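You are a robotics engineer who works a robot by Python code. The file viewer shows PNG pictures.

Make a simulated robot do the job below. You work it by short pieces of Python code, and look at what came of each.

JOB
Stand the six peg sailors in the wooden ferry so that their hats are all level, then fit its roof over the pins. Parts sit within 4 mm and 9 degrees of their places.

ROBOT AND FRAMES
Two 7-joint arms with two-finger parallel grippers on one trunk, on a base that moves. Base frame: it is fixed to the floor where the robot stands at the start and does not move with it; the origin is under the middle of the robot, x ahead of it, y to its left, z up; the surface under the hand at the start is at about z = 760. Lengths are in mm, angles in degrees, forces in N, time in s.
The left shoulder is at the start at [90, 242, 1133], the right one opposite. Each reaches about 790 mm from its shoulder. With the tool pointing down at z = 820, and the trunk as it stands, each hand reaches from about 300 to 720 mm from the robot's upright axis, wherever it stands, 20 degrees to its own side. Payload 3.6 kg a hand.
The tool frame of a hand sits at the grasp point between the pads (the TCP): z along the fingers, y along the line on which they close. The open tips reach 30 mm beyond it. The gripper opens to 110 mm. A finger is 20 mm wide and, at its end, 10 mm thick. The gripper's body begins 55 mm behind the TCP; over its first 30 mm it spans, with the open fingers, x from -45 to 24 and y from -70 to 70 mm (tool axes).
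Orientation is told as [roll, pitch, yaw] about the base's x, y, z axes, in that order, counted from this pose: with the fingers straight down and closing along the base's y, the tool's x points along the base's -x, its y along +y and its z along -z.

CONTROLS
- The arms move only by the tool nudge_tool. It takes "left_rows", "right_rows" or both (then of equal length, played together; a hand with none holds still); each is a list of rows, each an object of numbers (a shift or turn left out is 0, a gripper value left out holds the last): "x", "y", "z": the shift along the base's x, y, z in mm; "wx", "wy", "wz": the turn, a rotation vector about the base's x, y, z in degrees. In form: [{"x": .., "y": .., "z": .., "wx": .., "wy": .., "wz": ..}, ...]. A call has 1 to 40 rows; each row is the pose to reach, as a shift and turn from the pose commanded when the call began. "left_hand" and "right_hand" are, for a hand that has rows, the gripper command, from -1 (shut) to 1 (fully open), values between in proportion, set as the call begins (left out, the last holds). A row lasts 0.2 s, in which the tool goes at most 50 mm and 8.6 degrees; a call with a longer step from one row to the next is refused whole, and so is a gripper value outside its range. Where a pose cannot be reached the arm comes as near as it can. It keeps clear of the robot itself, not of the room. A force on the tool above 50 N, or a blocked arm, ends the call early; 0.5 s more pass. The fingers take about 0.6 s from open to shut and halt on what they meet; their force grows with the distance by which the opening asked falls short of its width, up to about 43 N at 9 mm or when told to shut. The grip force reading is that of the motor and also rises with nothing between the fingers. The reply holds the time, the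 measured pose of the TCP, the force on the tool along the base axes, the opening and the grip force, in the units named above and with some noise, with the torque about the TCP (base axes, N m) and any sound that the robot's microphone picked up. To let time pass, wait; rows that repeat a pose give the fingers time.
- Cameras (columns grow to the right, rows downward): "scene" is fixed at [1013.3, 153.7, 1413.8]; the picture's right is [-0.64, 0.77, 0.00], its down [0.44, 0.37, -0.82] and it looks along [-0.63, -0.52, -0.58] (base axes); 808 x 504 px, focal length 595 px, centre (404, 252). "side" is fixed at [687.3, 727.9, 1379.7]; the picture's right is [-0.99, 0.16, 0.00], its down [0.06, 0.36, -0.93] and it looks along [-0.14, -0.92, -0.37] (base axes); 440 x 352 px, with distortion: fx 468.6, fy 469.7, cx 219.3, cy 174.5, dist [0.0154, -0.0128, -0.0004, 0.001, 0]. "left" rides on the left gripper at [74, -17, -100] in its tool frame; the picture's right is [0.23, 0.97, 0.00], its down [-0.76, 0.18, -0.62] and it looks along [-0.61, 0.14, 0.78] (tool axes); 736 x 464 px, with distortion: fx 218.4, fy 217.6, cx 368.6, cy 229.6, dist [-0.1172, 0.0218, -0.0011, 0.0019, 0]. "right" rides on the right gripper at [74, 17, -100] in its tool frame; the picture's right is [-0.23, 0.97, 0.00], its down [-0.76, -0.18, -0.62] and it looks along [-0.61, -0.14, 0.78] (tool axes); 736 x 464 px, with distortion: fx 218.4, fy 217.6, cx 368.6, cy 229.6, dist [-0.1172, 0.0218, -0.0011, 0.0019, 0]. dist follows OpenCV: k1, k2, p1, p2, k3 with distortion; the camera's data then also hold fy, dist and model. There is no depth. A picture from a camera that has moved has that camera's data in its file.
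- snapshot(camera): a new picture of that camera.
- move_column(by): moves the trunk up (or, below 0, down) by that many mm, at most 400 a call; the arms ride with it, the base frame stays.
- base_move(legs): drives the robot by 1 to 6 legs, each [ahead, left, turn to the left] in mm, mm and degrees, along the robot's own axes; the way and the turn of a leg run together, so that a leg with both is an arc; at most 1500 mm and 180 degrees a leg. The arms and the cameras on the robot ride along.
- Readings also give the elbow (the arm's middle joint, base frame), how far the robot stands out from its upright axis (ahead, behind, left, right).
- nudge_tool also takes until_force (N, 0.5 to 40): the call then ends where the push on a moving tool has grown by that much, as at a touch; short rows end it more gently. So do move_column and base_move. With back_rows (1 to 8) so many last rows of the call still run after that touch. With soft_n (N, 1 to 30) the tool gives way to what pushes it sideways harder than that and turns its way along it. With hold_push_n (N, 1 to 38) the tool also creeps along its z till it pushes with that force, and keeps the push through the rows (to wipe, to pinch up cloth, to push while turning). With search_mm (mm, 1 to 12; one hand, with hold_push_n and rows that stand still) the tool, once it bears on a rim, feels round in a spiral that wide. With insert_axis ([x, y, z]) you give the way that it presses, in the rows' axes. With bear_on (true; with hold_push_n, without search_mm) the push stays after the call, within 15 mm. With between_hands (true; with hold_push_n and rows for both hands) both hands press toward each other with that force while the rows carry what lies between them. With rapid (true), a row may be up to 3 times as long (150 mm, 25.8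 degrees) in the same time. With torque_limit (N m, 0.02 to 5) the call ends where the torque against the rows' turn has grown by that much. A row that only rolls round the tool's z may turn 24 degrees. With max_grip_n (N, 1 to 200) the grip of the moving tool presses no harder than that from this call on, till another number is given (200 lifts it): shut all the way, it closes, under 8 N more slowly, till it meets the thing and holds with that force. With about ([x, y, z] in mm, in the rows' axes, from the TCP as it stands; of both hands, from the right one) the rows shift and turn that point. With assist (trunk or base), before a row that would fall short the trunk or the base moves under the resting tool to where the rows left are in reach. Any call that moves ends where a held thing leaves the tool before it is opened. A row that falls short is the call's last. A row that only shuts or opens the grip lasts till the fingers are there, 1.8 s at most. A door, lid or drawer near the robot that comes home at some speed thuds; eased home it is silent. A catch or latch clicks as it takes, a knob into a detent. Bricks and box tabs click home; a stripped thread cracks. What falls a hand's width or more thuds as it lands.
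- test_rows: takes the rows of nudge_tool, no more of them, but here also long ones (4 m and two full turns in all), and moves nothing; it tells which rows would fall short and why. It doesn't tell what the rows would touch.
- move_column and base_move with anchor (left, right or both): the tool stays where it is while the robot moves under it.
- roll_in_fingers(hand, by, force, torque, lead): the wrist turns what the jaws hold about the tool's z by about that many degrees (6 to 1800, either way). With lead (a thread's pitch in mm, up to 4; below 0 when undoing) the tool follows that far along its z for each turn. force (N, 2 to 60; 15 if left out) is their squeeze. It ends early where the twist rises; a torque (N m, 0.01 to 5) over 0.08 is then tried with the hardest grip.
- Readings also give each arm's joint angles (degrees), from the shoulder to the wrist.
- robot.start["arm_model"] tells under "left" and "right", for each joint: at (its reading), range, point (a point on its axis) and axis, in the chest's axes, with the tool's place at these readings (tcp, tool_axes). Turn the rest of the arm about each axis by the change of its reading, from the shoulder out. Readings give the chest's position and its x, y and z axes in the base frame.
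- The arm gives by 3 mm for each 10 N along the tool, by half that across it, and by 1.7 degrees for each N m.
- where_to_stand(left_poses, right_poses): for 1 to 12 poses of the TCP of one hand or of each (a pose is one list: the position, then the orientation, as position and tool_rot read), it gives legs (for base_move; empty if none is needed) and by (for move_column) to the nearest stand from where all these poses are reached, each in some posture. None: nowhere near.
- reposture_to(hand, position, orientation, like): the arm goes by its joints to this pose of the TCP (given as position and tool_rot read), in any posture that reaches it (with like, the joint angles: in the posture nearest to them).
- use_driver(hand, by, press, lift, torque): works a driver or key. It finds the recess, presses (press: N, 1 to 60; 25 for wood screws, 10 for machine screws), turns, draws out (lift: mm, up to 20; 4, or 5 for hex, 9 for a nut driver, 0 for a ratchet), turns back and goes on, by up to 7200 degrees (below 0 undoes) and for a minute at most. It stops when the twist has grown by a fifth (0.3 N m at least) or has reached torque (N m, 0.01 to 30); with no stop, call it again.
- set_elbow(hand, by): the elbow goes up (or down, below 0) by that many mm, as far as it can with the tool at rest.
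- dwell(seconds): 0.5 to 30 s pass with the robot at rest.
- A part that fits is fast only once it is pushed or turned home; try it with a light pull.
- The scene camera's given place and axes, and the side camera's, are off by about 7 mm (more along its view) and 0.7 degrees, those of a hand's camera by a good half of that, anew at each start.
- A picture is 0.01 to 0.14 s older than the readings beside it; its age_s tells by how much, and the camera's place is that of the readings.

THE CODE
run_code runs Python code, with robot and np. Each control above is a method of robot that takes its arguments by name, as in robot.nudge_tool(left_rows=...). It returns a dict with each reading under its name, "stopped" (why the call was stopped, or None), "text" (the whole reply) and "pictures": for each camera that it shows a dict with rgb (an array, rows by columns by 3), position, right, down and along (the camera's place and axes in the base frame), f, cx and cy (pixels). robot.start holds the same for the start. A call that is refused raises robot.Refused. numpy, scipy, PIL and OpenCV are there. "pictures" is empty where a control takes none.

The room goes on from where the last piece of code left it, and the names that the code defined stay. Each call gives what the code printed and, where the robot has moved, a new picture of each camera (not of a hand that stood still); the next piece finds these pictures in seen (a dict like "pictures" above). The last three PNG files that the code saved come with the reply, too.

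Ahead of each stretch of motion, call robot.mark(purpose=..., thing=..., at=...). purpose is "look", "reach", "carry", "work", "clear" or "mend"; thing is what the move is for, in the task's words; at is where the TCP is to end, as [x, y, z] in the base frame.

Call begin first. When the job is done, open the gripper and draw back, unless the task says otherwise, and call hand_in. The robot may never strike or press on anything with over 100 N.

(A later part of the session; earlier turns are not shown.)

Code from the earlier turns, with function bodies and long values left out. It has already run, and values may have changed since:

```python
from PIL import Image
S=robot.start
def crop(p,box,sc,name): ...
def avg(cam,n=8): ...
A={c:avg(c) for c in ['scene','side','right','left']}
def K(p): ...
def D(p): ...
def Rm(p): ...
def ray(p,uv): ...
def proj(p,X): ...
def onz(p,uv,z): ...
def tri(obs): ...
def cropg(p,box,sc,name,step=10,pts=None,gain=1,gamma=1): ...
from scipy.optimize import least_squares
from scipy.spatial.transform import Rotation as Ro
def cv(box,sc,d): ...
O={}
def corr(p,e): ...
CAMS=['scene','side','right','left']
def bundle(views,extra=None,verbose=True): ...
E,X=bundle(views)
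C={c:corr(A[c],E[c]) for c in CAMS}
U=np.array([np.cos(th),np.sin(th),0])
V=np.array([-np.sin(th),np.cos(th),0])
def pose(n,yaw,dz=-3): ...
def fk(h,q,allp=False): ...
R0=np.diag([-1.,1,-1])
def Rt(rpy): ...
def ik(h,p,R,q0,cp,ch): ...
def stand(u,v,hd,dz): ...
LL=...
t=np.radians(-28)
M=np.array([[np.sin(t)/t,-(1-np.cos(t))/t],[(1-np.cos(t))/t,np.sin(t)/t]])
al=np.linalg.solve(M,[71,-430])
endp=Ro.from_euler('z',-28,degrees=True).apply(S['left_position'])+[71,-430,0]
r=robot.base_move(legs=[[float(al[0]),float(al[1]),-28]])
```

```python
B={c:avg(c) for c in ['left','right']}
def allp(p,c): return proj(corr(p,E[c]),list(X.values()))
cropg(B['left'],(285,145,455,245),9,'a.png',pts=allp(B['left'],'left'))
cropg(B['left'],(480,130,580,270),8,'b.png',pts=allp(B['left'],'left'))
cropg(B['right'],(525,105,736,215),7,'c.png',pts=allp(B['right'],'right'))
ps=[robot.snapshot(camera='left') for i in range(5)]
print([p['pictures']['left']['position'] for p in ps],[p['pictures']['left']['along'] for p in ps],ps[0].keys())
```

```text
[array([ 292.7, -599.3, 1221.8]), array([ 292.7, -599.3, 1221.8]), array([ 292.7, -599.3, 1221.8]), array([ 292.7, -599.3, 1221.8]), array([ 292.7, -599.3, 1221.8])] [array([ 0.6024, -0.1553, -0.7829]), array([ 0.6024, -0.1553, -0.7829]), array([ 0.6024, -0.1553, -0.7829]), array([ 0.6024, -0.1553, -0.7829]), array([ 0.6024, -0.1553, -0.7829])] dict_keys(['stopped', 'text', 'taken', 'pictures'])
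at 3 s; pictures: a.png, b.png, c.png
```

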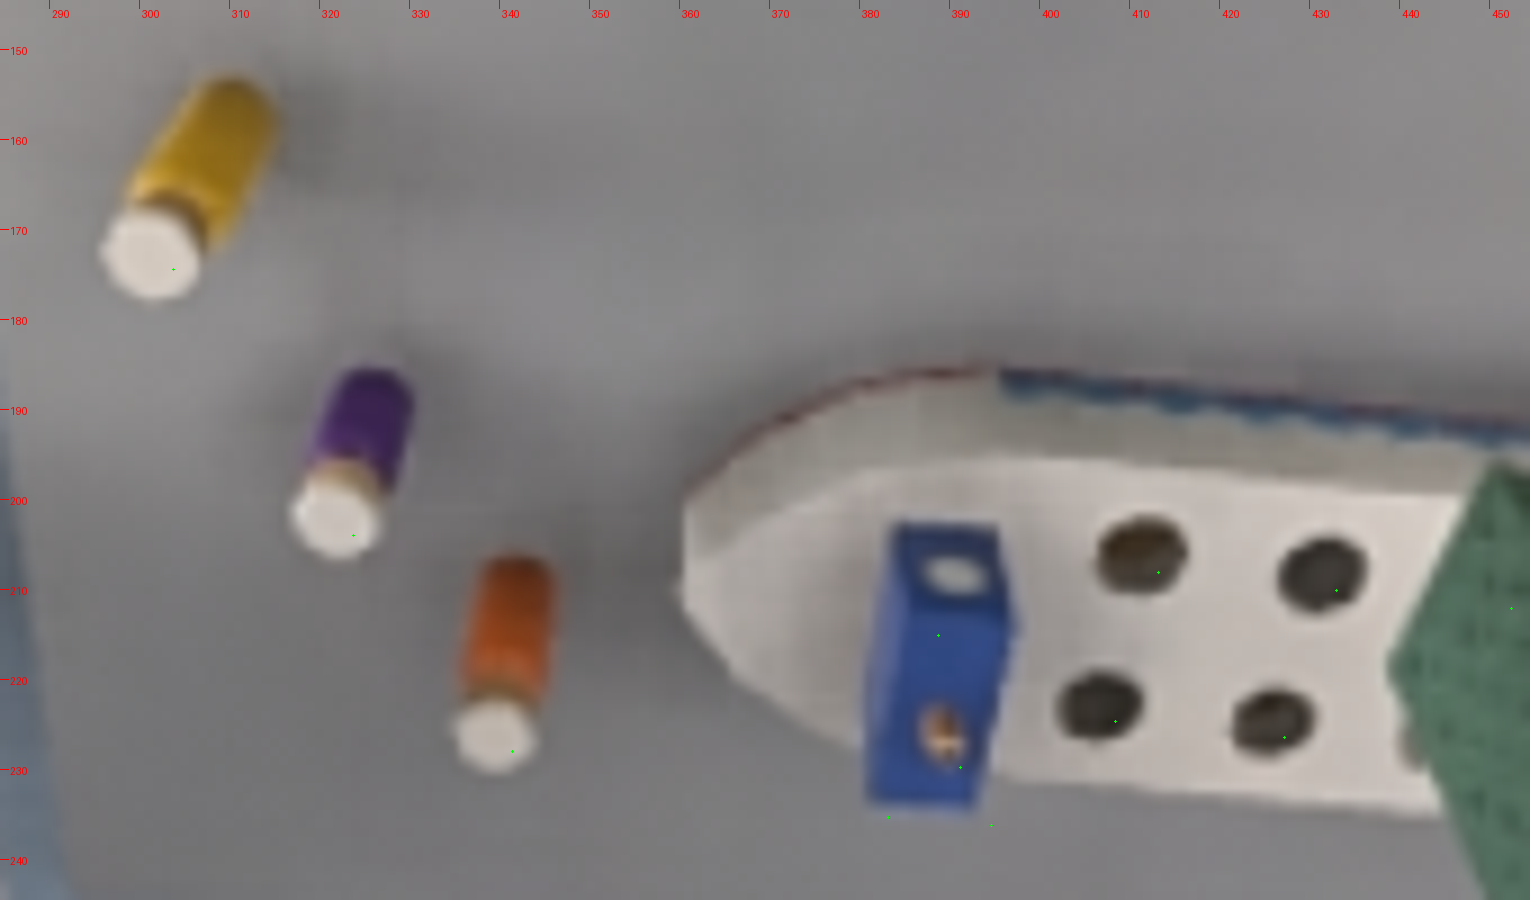

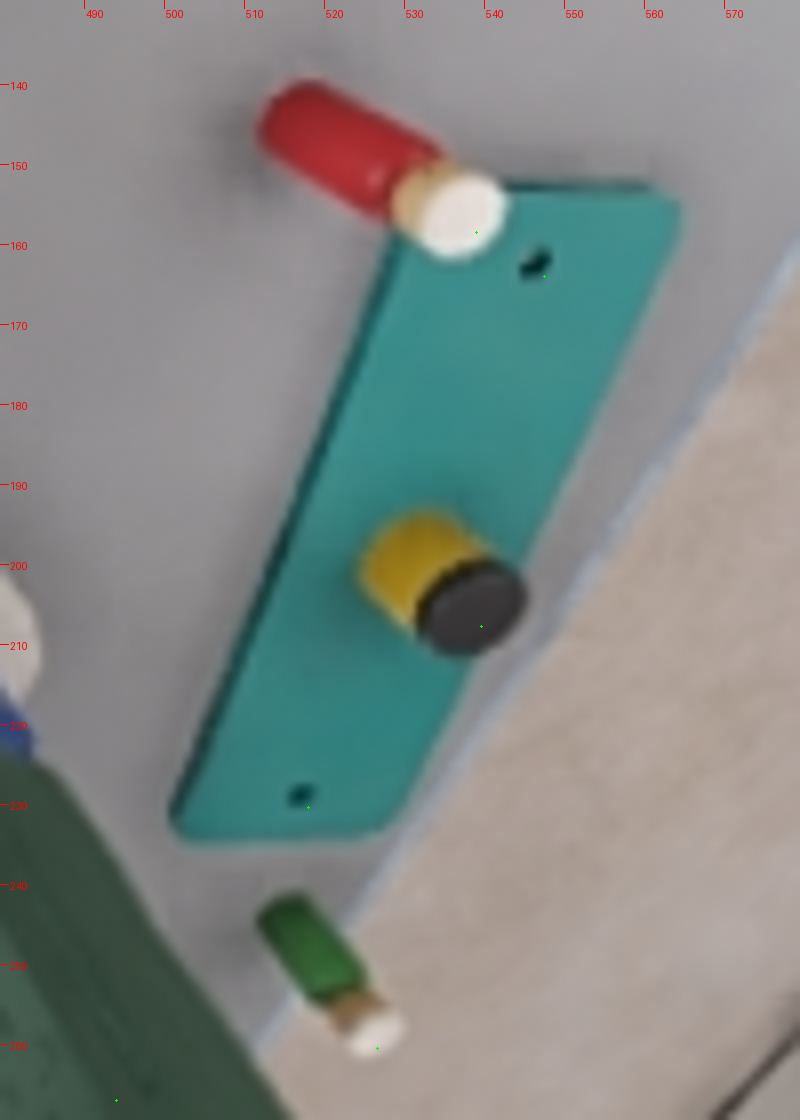

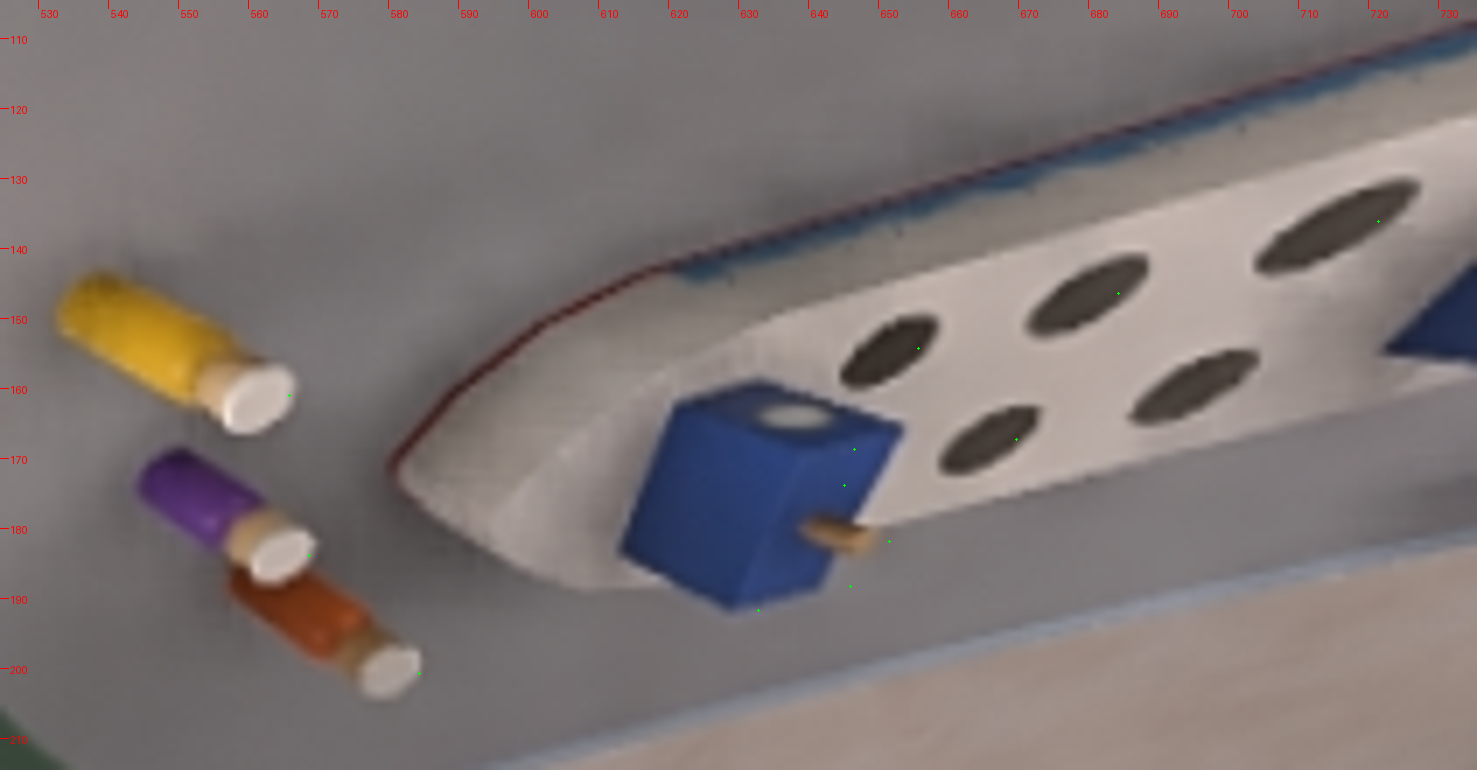

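```python
OBl={**cv((285,145),9,dict(yellow=(150,255),purple=(335,520),orange=(495,737),N1=(1142,556),N2=(1322,574),F1=(1100,706),F2=(1273,722),pinB=(943,748),bFb=(866,802),bFs=(975,809))),
     **cv((480,130),8,dict(red=(464,217),rhN=(535,263),rhF=(301,796),funnel=(474,611),green=(376,1036)))}
OBr=cv((525,105),7,dict(yellow=(260,400),purple=(282,555),orange=(391,673),N1=(889,352),N2=(1087,296),N3=(1335,227),F1=(989,440),F2=(1193,387),pinB=(862,541),bFb=(733,611)))
views=[(c,A[c],O[c],0.4,True) for c in O]+[('left',B['left'],OBl,0.3,False),('right',B['right'],OBr,0.4,False)]
def shiftp(p,b):
    q=dict(p); Rz=Ro.from_euler('z',b[2],degrees=True).as_matrix(); c=np.array([70,-430,0.])
    q['position']=Rz@(p['position']-c)+c+[b[0],b[1],0]
    for k in['right','down','along']: q[k]=Rz@p[k]
    return q
def bundle(views,extra=None,verbose=True):
    names=sorted({n for v in views for n in v[2] if sum(n in w[2] for w in views)>=2})
    X0=np.array([tri([(v[1],v[2][n]) for v in views if n in v[2]])[0] for n in names])
    sg={'scene':[4,4,7,.45,.45,.45],'side':[4,4,7,.45,.45,.45],'right':[2.5,2.5,3.5,.3,.3,.3],'left':[2.5,2.5,3.5,.3,.3,.3]}
    nv=len(views)
    def un(x):
        E={c:x[6*i:6*i+6] for i,c in enumerate(CAMS)}
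        Vv=x[27:27+6*nv].reshape(-1,6)
        return E,x[24:27],Vv,dict(zip(names,x[27+6*nv:].reshape(-1,3)))
    def cam(i,E,b,Vv):
        c,p,o,s,old=views[i]; q=corr(p,E[c]+Vv[i]); return shiftp(q,b) if old else q
    def f(x):
        E,b,Vv,X=un(x); r=[E[c]/sg[c] for c in CAMS]+[b/[5,5,.4]]
        for i,(c,p,o,s,old) in enumerate(views):
            r.append(Vv[i]/(np.array([.5,.5,.5,.08,.08,.08]) if c in('left','right') else 1e-2))
            q=cam(i,E,b,Vv); ns=[n for n in o if n in X]
            r.append(((proj(q,[X[n] for n in ns])-np.array([o[n] for n in ns]))/s).ravel())
        if extra: r.append(np.array(extra(X)))
        return np.concatenate(r)
    s=least_squares(f,np.r_[np.zeros(27+6*nv),X0.ravel()],loss='soft_l1',f_scale=2,x_scale='jac')
    E,b,Vv,X=un(s.x)
    cs=[cam(i,E,b,Vv) for i in range(nv)]
    if verbose:
        sd=np.sqrt(np.diag(np.linalg.inv(s.jac.T@s.jac))); Es,_,_,Xs=un(sd)
        print('base',b.round(2))
        for c in CAMS: print(c,np.round(E[c],2),'+-',Es[c].round(2))
        for n in names: print(n,np.round(X[n],1),'+-',Xs[n].round(1),'maxres',max(np.abs(proj(cs[i],X[n])[0]-v[2][n]).max().round(1) for i,v in enumerate(views) if n in v[2]))
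    return E,X,cs
def ex(X):
    hs=[X[n][2] for n in ['N1','N2','N3','F1','F2','F3'] if n in X]
    return list((np.array(hs)-np.mean(hs))/.1)+[(X['pinB'][2]-X['pinS'][2])/.4,(X['rhN'][2]-X['rhF'][2])/.2]
E,X,cs=bundle(views,ex)
```

```text
base [-2.58 -1.48  0.15]
scene [ 5.21 -0.86 -6.5  -0.38 -0.39  0.18] +- [3.15 2.84 4.1  0.18 0.19 0.19]
side [ 0.1  -0.78  0.9   0.24 -0.3   0.08] +- [3.22 3.14 5.11 0.14 0.16 0.22]
right [-1.09 -0.65  2.84 -0.21  0.24 -0.09] +- [2.19 2.07 2.48 0.21 0.17 0.14]
left [-0.12  0.71 -0.15 -0.07 -0.14 -0.16] +- [1.93 2.02 2.31 0.19 0.14 0.15]
F1 [ 607.8 -587.2  817.7] +- [2.8 2.4 2.9] maxres 23.1
F2 [ 624.  -544.1  817.8] +- [2.9 2.4 2.9] maxres 27.5
N1 [ 565.2 -571.8  817.7] +- [2.7 2.3 2.9] maxres 0.5
N2 [ 581.7 -529.2  817.7] +- [2.8 2.4 2.9] maxres 0.4
N3 [ 598.4 -486.8  817.7] +- [2.9 2.5 2.9] maxres 0.4
bFb [ 590.3 -647.4  858.7] +- [2.8 2.2 2.8] maxres 0.6
bFs [ 598.7 -623.1  859.6] +- [2.8 2.3 2.8] maxres 0.2
bNb [ 540.2 -624.5  860.7] +- [2.7 2.4 2.9] maxres 0.4
blue [ 812.5 -370.8  825.8] +- [3.4 3.5 3.3] maxres 0.1
funnel [ 640.7 -274.   813.7] +- [3.  3.  2.8] maxres 0.1
green [ 799.8 -284.9  836.1] +- [3.4 3.2 2.8] maxres 0.1
orange [ 560.7 -734.2  841.3] +- [2.8 2.2 3. ] maxres 0.4
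pinB [ 568.8 -626.   872.4] +- [2.7 2.2 2.7] maxres 0.3
pinS [ 636.6 -448.6  872.6] +- [2.9 2.6 2.7] maxres 0.4
purple [ 498.  -752.5  831.6] +- [2.7 2.1 3.1] maxres 0.2
red [ 494.5 -326.3  846.1] +- [2.7 2.7 2.7] maxres 0.2
rhF [ 734.8 -293.1  779.5] +- [3.3 3.1 2.9] maxres 0.2
rhN [ 548.8 -253.4  779.5] +- [3.  3.  2.9] maxres 0.3
sFb [ 657.8 -469.9  858.4] +- [2.9 2.7 2.8] maxres 0.0
sFs [ 666.9 -445.2  860.2] +- [3.  2.7 2.7] maxres 0.1
yellow [ 418.7 -757.5  851.9] +- [2.5 2.  3. ] maxres 0.3
at 3 s; pictures: none, as the robot has not moved
```

```python
OBr['F3']=OBr.pop('F2'); OBr['F2']=OBr.pop('F1')
E,X,cs=bundle(views,ex)
cmd={'p':np.array([365.6,-618.5,1122.2]),'R':Rt([0.03,-0.03,-27.7])}
def path(wps,rad=30):
    P=[np.array(w,float) for w in wps]; out=[P[0]]
    for i in range(1,len(P)-1):
        a,b,c=P[i-1],P[i],P[i+1]; la=np.linalg.norm(b-a);lc=np.linalg.norm(c-b)
        rr=rad[i-1] if hasattr(rad,'__len__') else rad
        s=b+(a-b)/la*min(rr,la*(1 if i==1 else .5)); e=b+(c-b)/lc*min(rr,lc*(1 if i==len(P)-2 else .5))
        out+=[(1-t)**2*s+2*t*(1-t)*b+t*t*e for t in np.linspace(0,1,20)]
    out.append(P[-1]); return np.array(out)
def mkrows(wps,R=None,step=42,rad=30,nmin=2,rspan=(0,1)):
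    pts=path([cmd['p']]+list(wps),rad); s=np.r_[0,np.cumsum(np.linalg.norm(np.diff(pts,axis=0),axis=1))]
    rv=np.zeros(3) if R is None else np.degrees(Ro.from_matrix(R@cmd['R'].T).as_rotvec())
    for n in range(nmin,41):
        k=np.arange(n); w=np.minimum(1,np.minimum((k+1)/3.,(n-k)/3.5)); f=np.cumsum(w)/w.sum()
        g=np.clip((f-rspan[0])/(rspan[1]-rspan[0]),0,1)
        if np.diff(np.r_[0,f]).max()*s[-1]<=step and np.diff(np.r_[0,g]).max()*np.linalg.norm(rv)<=8: break
    rows=[]
    for fi,gi in zip(f,g):
        p=np.array([np.interp(fi*s[-1],s,pts[:,j]) for j in range(3)])-cmd['p']
        rows.append(dict(zip(['x','y','z','wx','wy','wz'],[float(v) for v in np.r_[p,rv*gi]])))
    return rows
LOG=[]
def show(r):
    print('t',r['time_s'],'stop',r['stopped'],'| pos',r['left_position'],'rot',r['left_tool_rot'],'cmd',cmd['p'].round(1),'F',r['left_ft_force'],'M',r['left_moment'],'gap',r['left_finger_gap'],'grip',r['left_grip_force'],'q',r['left_joint angles'],'chest',r.get('chest position'))
    ex_=[k for k in r if k not in S]
    if ex_: print({k:r[k] for k in ex_})
def gap2(g): return float(g/55-1)
def run(rows,gap=None,**kw):
    if gap is not None: kw['left_hand']=gap2(gap)
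    r=robot.nudge_tool(left_rows=rows,**kw); l=rows[-1]
    if r['stopped'] or 'hold_push_n' in kw or 'soft_n' in kw:
        cmd['p']=np.array(r['left_position'],float); cmd['R']=Rt(r['left_tool_rot'])
    else:
        cmd['p']=cmd['p']+[l.get(k,0) for k in 'xyz']; cmd['R']=Ro.from_rotvec(np.radians([l.get(k,0) for k in['wx','wy','wz']])).as_matrix()@cmd['R']
    LOG.append((cmd['p'].copy(),cmd['R'].copy(),{k:v for k,v in r.items() if k!='pictures'})); show(r); return r
YAW=-21.2
rows=mkrows([X['yellow']+[0,0,110],X['yellow']+[0,0,50]],Rt([0,0,YAW]),rad=50)
print(len(rows),robot.test_rows(left_rows=rows)['text'])
```

```text
base [-2.42 -1.13 -0.  ]
scene [ 5.92 -1.35 -6.23 -0.36 -0.34  0.06] +- [3.19 2.84 4.08 0.17 0.19 0.19]
side [ 0.12 -0.32  1.49  0.19 -0.3   0.03] +- [3.22 3.12 5.11 0.14 0.16 0.22]
right [-1.35 -0.62  3.12 -0.11  0.16 -0.03] +- [2.21 2.06 2.48 0.2  0.16 0.14]
left [ 0.04  1.   -0.03 -0.01 -0.06 -0.22] +- [1.93 2.02 2.32 0.19 0.13 0.15]
F1 [ 608.  -589.   818.6] +- [2.8 2.3 2.9] maxres 0.2
F2 [ 624.4 -546.3  818.6] +- [2.9 2.4 2.9] maxres 0.2
F3 [ 640.5 -503.6  818.6] +- [3.1 2.5 2.9] maxres 0.1
N1 [ 565.1 -572.3  818.6] +- [2.7 2.3 2.9] maxres 0.1
N2 [ 581.7 -529.7  818.6] +- [2.8 2.3 2.8] maxres 0.2
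N3 [ 598.  -486.9  818.6] +- [2.8 2.5 2.8] maxres 0.2
bFb [ 589.7 -647.8  860.2] +- [2.8 2.2 2.8] maxres 0.6
bFs [ 598.3 -623.9  860.7] +- [2.8 2.3 2.8] maxres 0.3
bNb [ 539.9 -625.3  861.6] +- [2.7 2.4 2.9] maxres 0.3
blue [ 812.8 -372.8  826.6] +- [3.4 3.5 3.3] maxres 0.1
funnel [ 641.5 -275.4  814.3] +- [3.  3.  2.7] maxres 0.1
green [ 800.4 -286.8  836.9] +- [3.4 3.2 2.8] maxres 0.2
orange [ 560.2 -734.5  842.7] +- [2.8 2.2 3. ] maxres 0.3
pinB [ 568.3 -626.5  873.6] +- [2.7 2.2 2.7] maxres 0.2
pinS [ 636.8 -449.6  873.7] +- [2.8 2.6 2.7] maxres 0.4
purple [ 497.5 -752.7  832.9] +- [2.6 2.1 3. ] maxres 0.2
red [ 495.3 -327.2  846.6] +- [2.7 2.7 2.7] maxres 0.2
rhF [ 735.4 -294.8  780.2] +- [3.2 3.1 2.9] maxres 0.2
rhN [ 549.8 -254.6  780.1] +- [2.9 3.  2.9] maxres 0.3
sFb [ 658.  -471.1  859.4] +- [2.9 2.7 2.8] maxres 0.0
sFs [ 667.1 -446.4  861.1] +- [3.  2.7 2.7] maxres 0.1
yellow [ 418.5 -757.6  853. ] +- [2.5 2.  3. ] maxres 0.3
9 every row is in reach
at 3 s; pictures: scene, side
```

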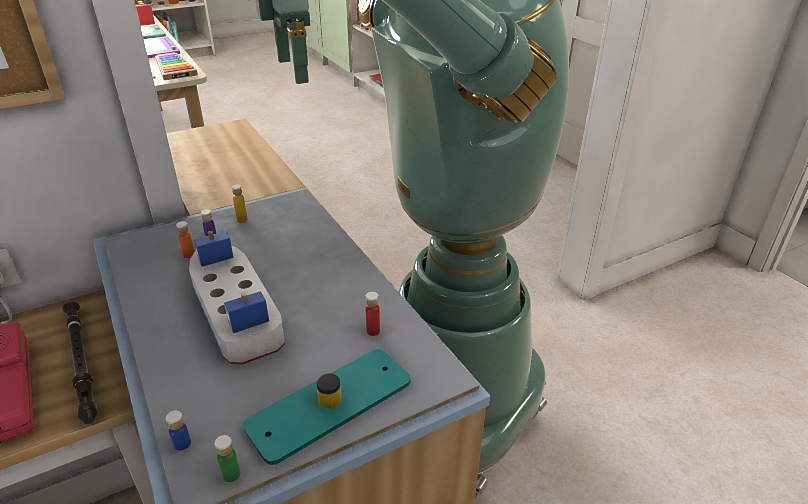

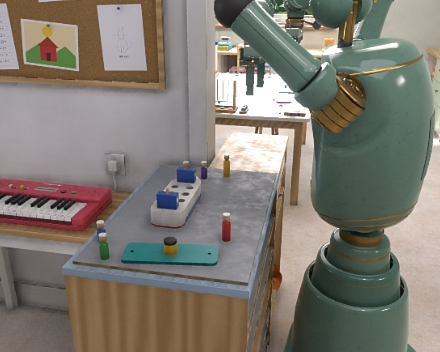

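```python
def fl(v): return [round(float(a),1) for a in v]
robot.mark(purpose='reach',thing='yellow peg sailor',at=fl(X['yellow']+[0,0,-3]))
r=run(rows,gap=44)
C1=avg('left')
cropg(C1,(250,90,650,330),4,'a.png',pts=allp(C1,'left'),step=20)
```

```text
t 5.3 stop None | pos [420.0, -756.1, 901.5] rot [0.1, -0.1, -21.4] cmd [ 418.5 -757.6  903. ] F [0.9, 0.0, -0.6] M [0.02, 0.01, -0.02] gap 43.9 grip 0.2 q [111.8, -14.6, -111.7, 70.2, 133.1, -84.7, 110.5] chest [134.1, -461.3, 1137.6]
{"left joints allow a turn about the tool's z of": [310.0, -80.0]}
at 5 s; pictures: scene, left, side, a.png
```

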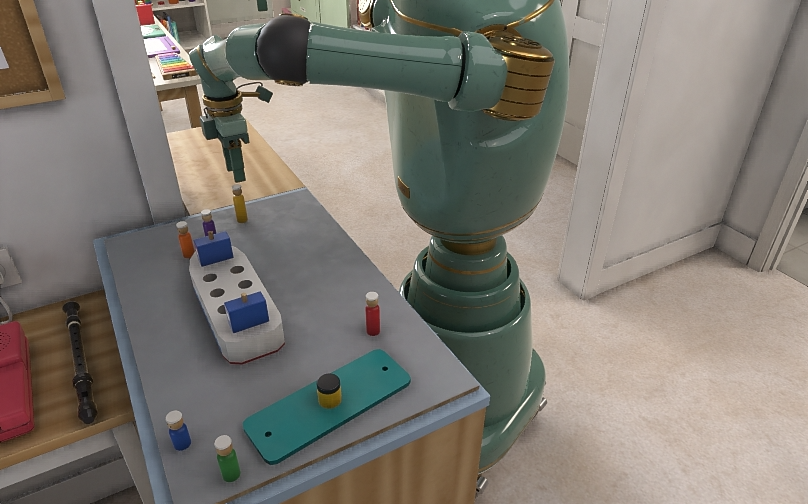

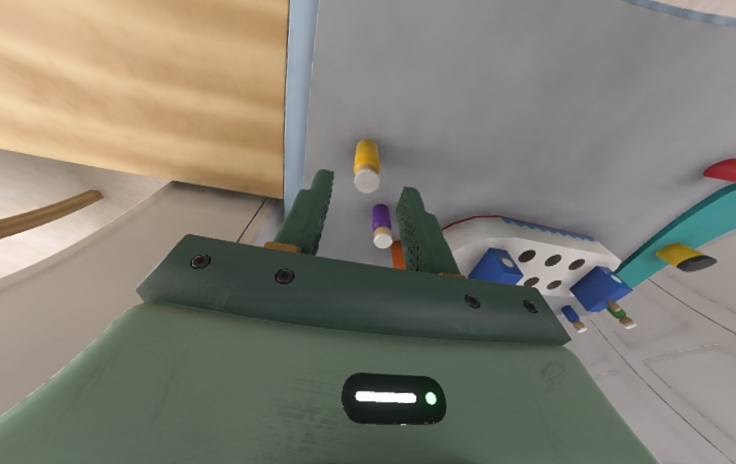

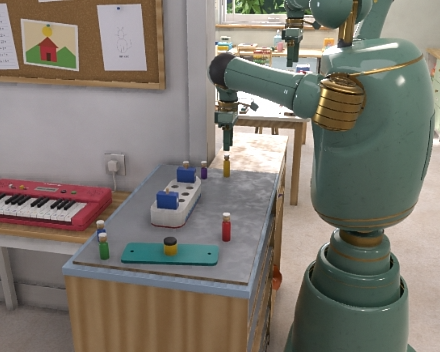

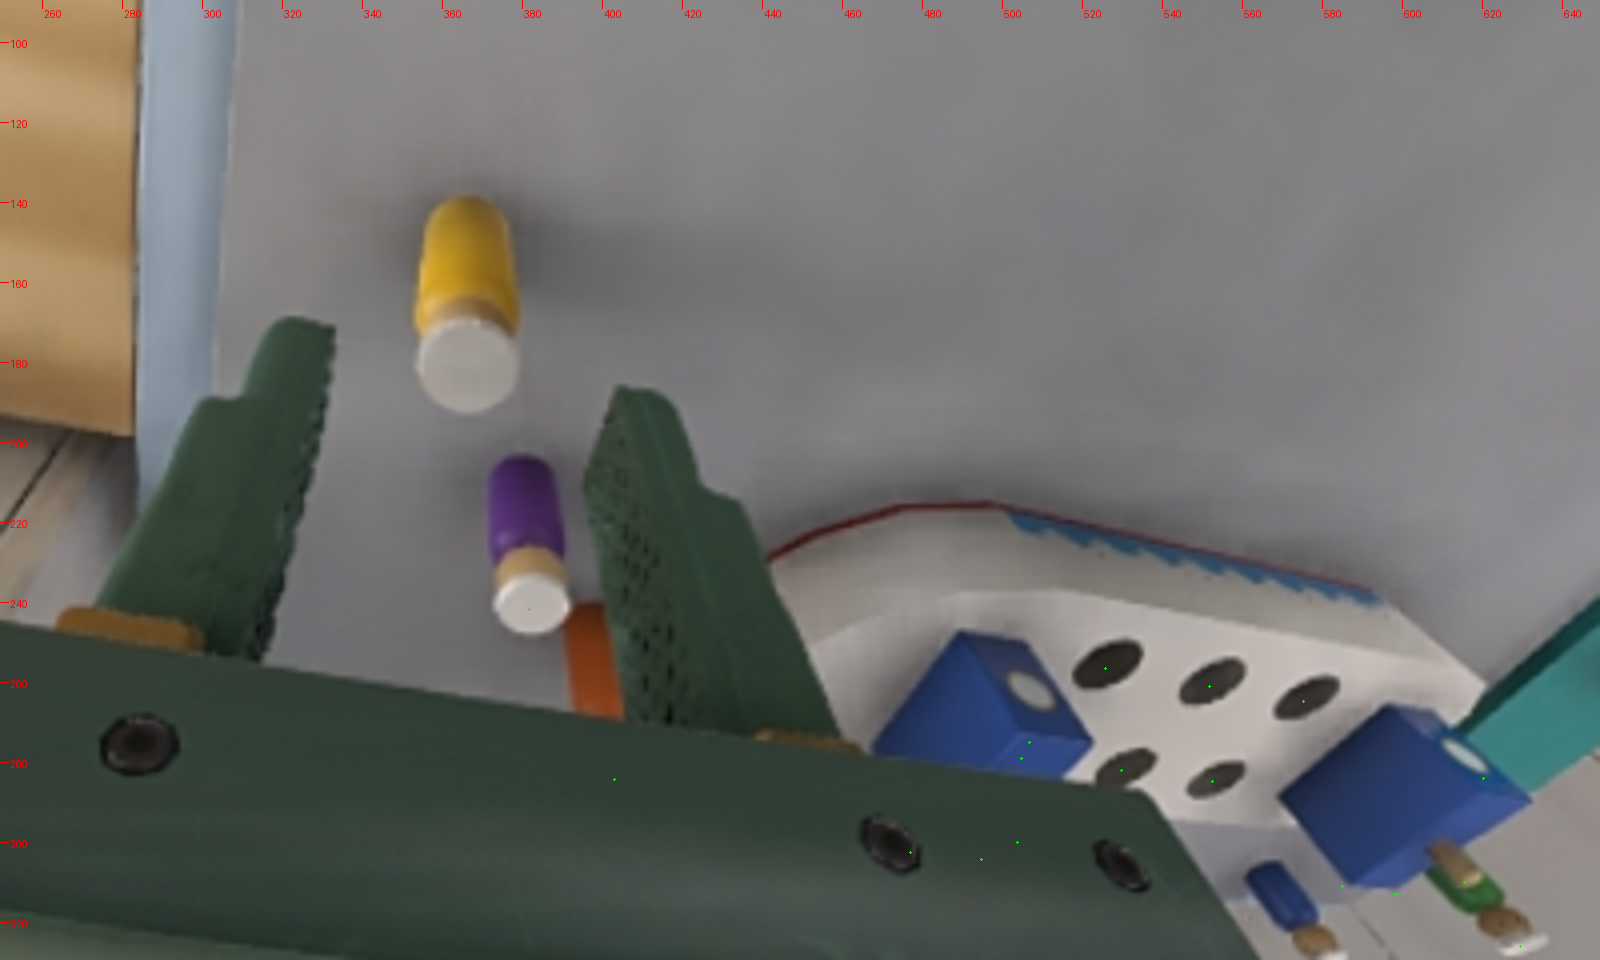

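```python
def intool(p,r):
    R=Rt(r['left_tool_rot']); q=dict(p); q['position']=R.T@(p['position']-np.array(r['left_position']))
    for k in['right','down','along']: q[k]=R.T@p[k]
    return q
for p,rr in [(S['pictures']['left'],S),(C1,r),(seen['left'],r)]+([(r['pictures']['left'],r)] if 'left' in r['pictures'] else []):
    q=intool(p,rr); print(q['position'].round(2),Rm(q).round(4).tolist())
TC=intool(S['pictures']['left'],S)
def tips(g): return [(10,-g/2,30),(-10,-g/2,30),(10,g/2,30),(-10,g/2,30)]
print(proj(TC,tips(43.9)),proj(TC,tips(110.1)))
cropg(C1,(300,130,440,255),10,'a.png',pts=proj(TC,tips(43.9)))
cropg(A['left'],(240,145,480,240),6,'b.png',pts=proj(TC,tips(110.1)))
sc1=avg('scene'); sd1=avg('side')
cropg(sc1,(205,130,275,230),8,'s1.png'); cropg(sd1,(200,115,250,185),800/70,'s2.png')
a,b=Image.open('s1.png'),Image.open('s2.png'); im=Image.new('RGB',(a.width+b.width,800)); im.paste(a,(0,0)); im.paste(b,(a.width,0)); 
import os; os.remove('s1.png'); os.remove('s2.png'); im.save('c.png')
```

```text
[  72.5  -17.1 -100.1] [[0.2284, 0.9736, -0.0022], [-0.7623, 0.1775, -0.6224], [-0.6055, 0.1438, 0.7827]]
[ 73.75 -17.3  -99.56] [[0.2282, 0.9736, -0.0023], [-0.7619, 0.1772, -0.6231], [-0.6062, 0.1439, 0.7822]]
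[ 73.75 -17.3  -99.56] [[0.2282, 0.9736, -0.0023], [-0.7619, 0.1772, -0.6231], [-0.6062, 0.1439, 0.7822]]
[[338.60832345 176.53841355]
 [334.31324252 202.44217594]
 [403.68100624 190.27833709]
 [394.77549165 214.20194221]] [[287.16791396 166.35734399]
 [286.73144251 193.42238113]
 [448.41079297 200.27770146]
 [436.77865606 222.56640793]]
at 5 s; pictures: a.png, b.png, c.png
```

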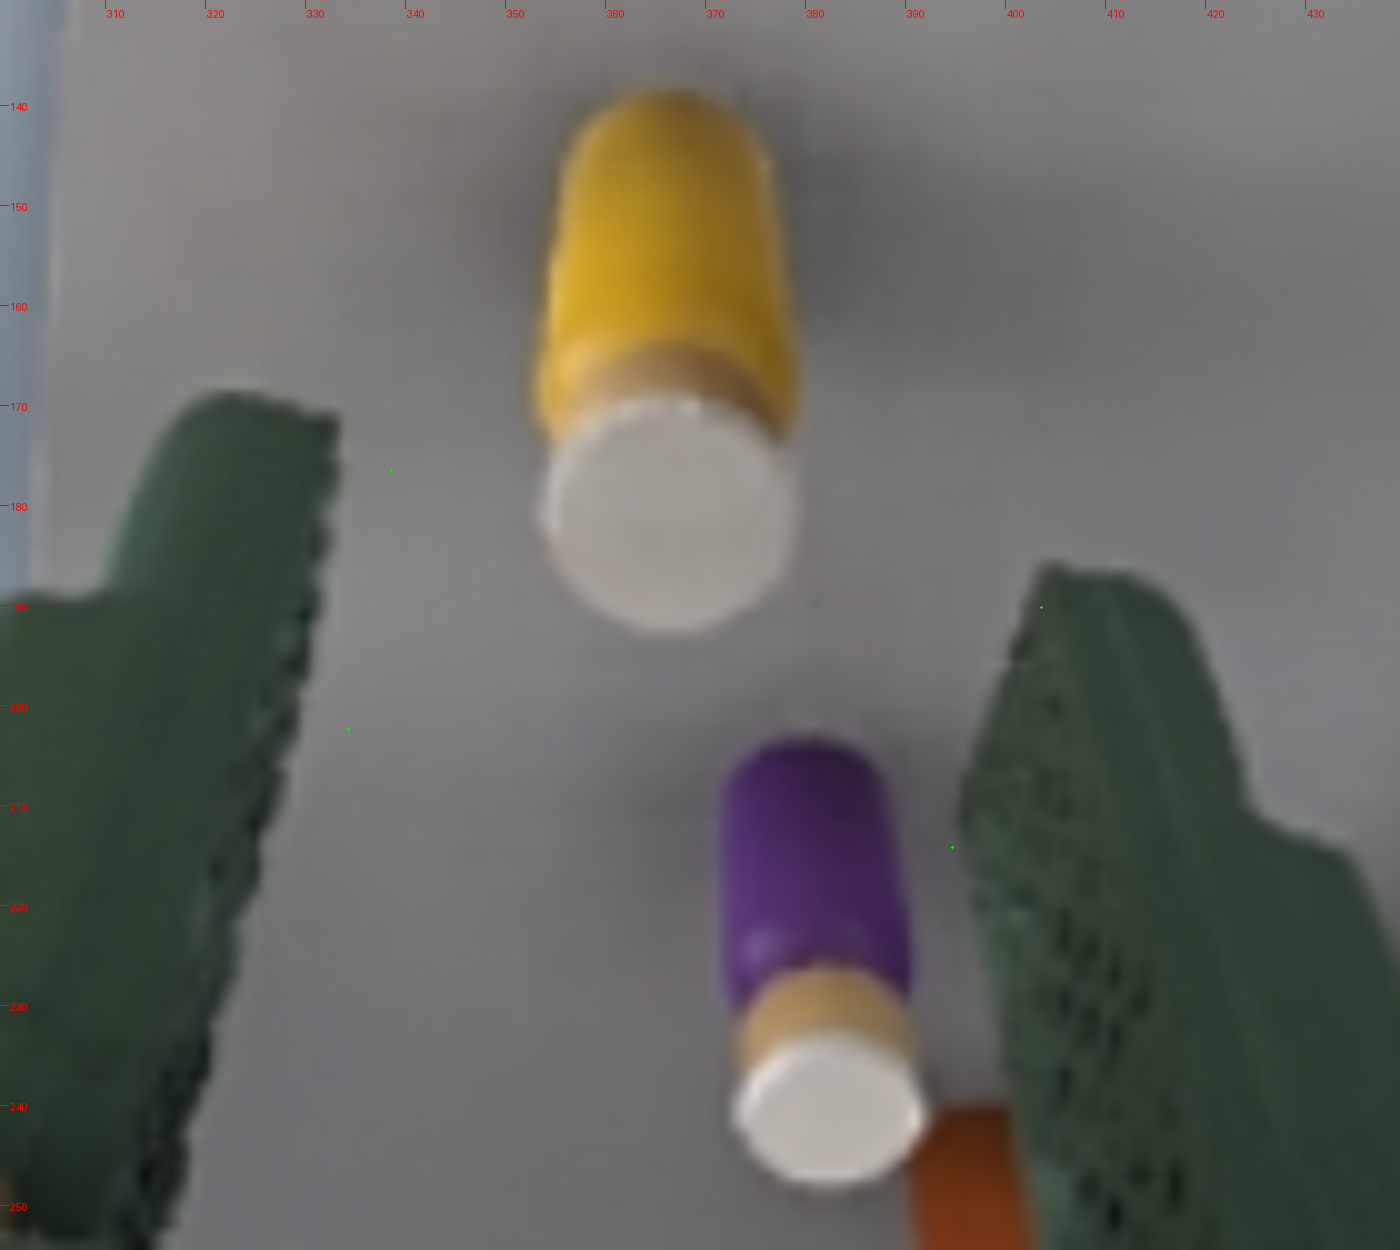

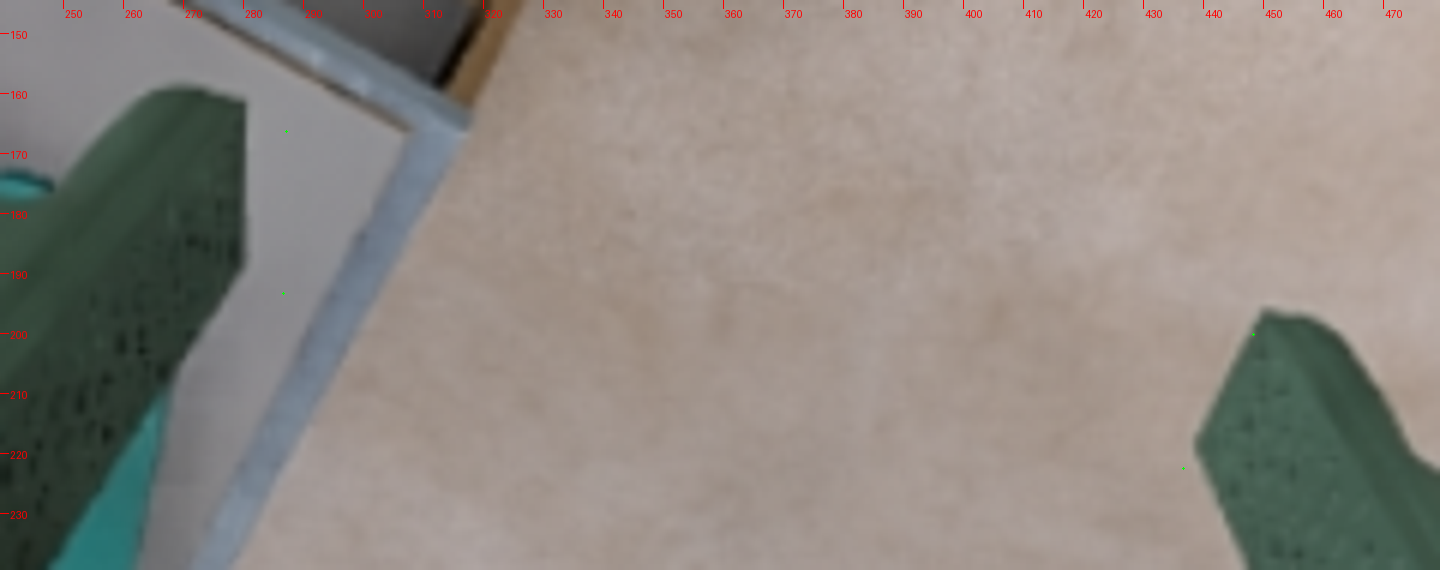

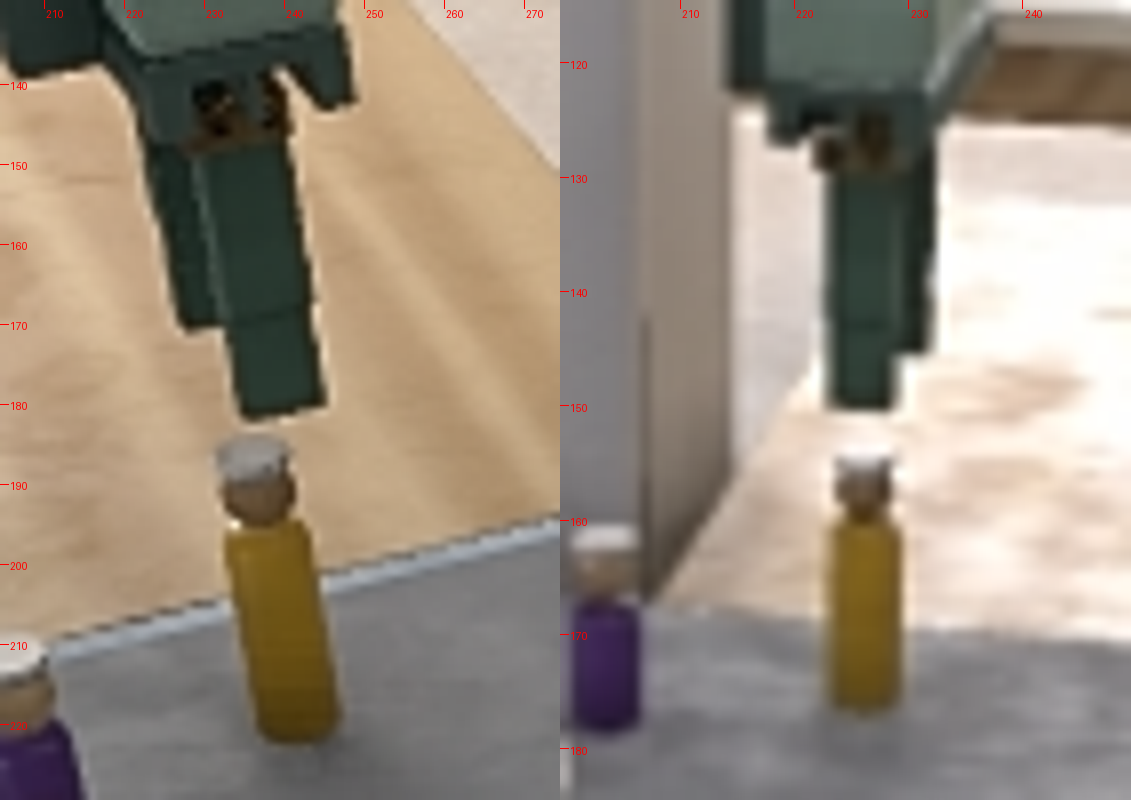

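```python
TC=dict(TC); TC['position']=np.array([74,-17,-100.])
Rn=np.array([[0.2283,0.9736,-0.002],[-0.7620,0.1773,-0.6228],[-0.6059,0.1438,0.7824]]); u_,_,vt=np.linalg.svd(Rn); TC['right'],TC['down'],TC['along']=u_@vt
OC1={**cv((300,130),10,dict(yellow=(668,519),purple=(828,1117))),**cv((250,90),4,dict(N1=(1107,664),N2=(1212,681),N3=(1306,697),F3=(1215,779),pinS=(1470,877),green=(1524,943)))}
views.append(('left',C1,OC1,0.3,False))
E,X,cs=bundle(views,ex)
ft=[(43.9,1,-1,cv((300,130),10,{0:(340,414)})[0]),(43.9,1,1,cv((300,130),10,{0:(1045,561)})[0]),(43.9,-1,1,cv((300,130),10,{0:(958,800)})[0])]+[(110.1,a,b,cv((240,145),6,{0:c})[0]) for a,b,c in [(1,-1,(246,101)),(-1,-1,(245,264)),(1,1,(1264,308)),(-1,1,(1194,444))]]
def fitfing(Tc):
    def f(x): return np.concatenate([proj(Tc,[x[0]+a*x[4]/2,x[1]+b*(g+x[3])/2,x[2]])[0]-uv for g,a,b,uv in ft])
    s=least_squares(f,[0,0,30,0,20]); return s.x.round(2),np.abs(s.fun).max().round(2)
print(fitfing(TC),fitfing(corr(TC,E['left'])))
def tcp_of(p):
    R=Rm(p).T@Rm(TC); return p['position']-R@TC['position'],R
for p in [A['left'],B['left'],C1]:
    a,R=tcp_of(p); print(a.round(2),Ro.from_matrix(R@R0).as_euler('xyz',degrees=True).round(2))
```

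```text
base [-2.51 -0.79  0.02]
scene [ 6.64 -1.44 -5.25 -0.36 -0.31  0.06] +- [3.18 2.8  3.36 0.16 0.18 0.18]
side [ 0.27 -0.08  2.54  0.19 -0.31  0.06] +- [3.19 3.05 4.48 0.13 0.15 0.22]
right [-1.53 -1.07  2.86 -0.13  0.17 -0.02] +- [2.04 2.04 2.43 0.2  0.15 0.14]
left [-0.33  1.61 -0.05 -0.13 -0.08 -0.28] +- [1.84 1.93 2.27 0.14 0.11 0.13]
F1 [ 607.3 -588.8  818.3] +- [2.3 2.2 2.4] maxres 0.2
F2 [ 623.7 -546.   818.3] +- [2.4 2.2 2.4] maxres 0.2
F3 [ 640.4 -503.3  818.3] +- [2.5 2.3 2.4] maxres 0.2
N1 [ 564.5 -572.2  818.3] +- [2.3 2.1 2.4] maxres 0.2
N2 [ 580.9 -529.4  818.3] +- [2.3 2.2 2.4] maxres 0.2
N3 [ 597.4 -486.6  818.3] +- [2.4 2.3 2.4] maxres 0.2
bFb [ 589.1 -647.6  859.8] +- [2.3 2.1 2.4] maxres 0.6
bFs [ 597.7 -623.6  860.3] +- [2.3 2.1 2.4] maxres 0.3
bNb [ 539.3 -625.   861.3] +- [2.3 2.3 2.5] maxres 0.3
blue [ 811.9 -372.4  826.2] +- [2.7 3.2 3. ] maxres 0.1
funnel [ 640.8 -275.   814.2] +- [2.6 2.6 2.4] maxres 0.2
green [ 799.5 -286.4  836.5] +- [2.7 2.7 2.4] maxres 0.1
orange [ 559.6 -734.2  842.3] +- [2.3 2.  2.5] maxres 0.3
pinB [ 567.8 -626.2  873.3] +- [2.3 2.1 2.3] maxres 0.2
pinS [ 635.9 -449.   873.4] +- [2.4 2.4 2.3] maxres 0.4
purple [ 497.  -752.6  832.7] +- [2.3 1.9 2.5] maxres 0.2
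red [ 494.7 -326.8  846.5] +- [2.5 2.4 2.3] maxres 0.2
rhF [ 734.6 -294.3  780. ] +- [2.7 2.7 2.4] maxres 0.2
rhN [ 549.2 -254.1  780. ] +- [2.6 2.6 2.4] maxres 0.2
sFb [ 657.3 -470.7  859.1] +- [2.5 2.4 2.4] maxres 0.0
sFs [ 666.3 -446.   860.9] +- [2.5 2.5 2.4] maxres 0.1
yellow [ 417.9 -757.3  852.8] +- [2.2 1.9 2.5] maxres 0.3
(array([ 5.88, -2.42, 27.98,  2.15, 19.27]), np.float64(0.87)) (array([ 5.02, -2.2 , 27.03,  2.11, 19.26]), np.float64(0.53))
[ 349.04  -31.1  1122.16] [-0.    0.03  0.01]
[ 366.   -618.76 1121.74] [ -0.06   0.04 -27.74]
[ 420.16 -756.46  901.08] [  0.11  -0.12 -21.4 ]
at 5 s; pictures: none, as the robot has not moved
```

```python
pT,RT=tcp_of(C1)
def fingpts(off,g=46): return [pT+RT@(np.array(off)+[a*9.7,b*(g/2+t),0]) for a in(1,-1) for b in(1,-1) for t in(0,10)]
def sbs(items,name):
    ims=[]
    for it in items:
        cropg(it[0],it[1],it[2],'_t.png',pts=it[3] if len(it)>3 else None); ims.append(Image.open('_t.png').copy()); os.remove('_t.png')
    im=Image.new('RGB',(sum(i.width for i in ims),max(i.height for i in ims))); x=0
    for i in ims: im.paste(i,(x,0)); x+=i.width
    im.save(name)
for off,nm in [((5,-2.2,27),'a.png'),((0,0,30),'b.png')]:
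    sbs([(sc1,(215,150,260,200),16,proj(cs[0],fingpts(off)+[X['yellow']])),(sd1,(210,130,245,165),800/35,proj(cs[1],fingpts(off)+[X['yellow']]))],nm)
```

```text
at 5 s; pictures: a.png, b.png
```

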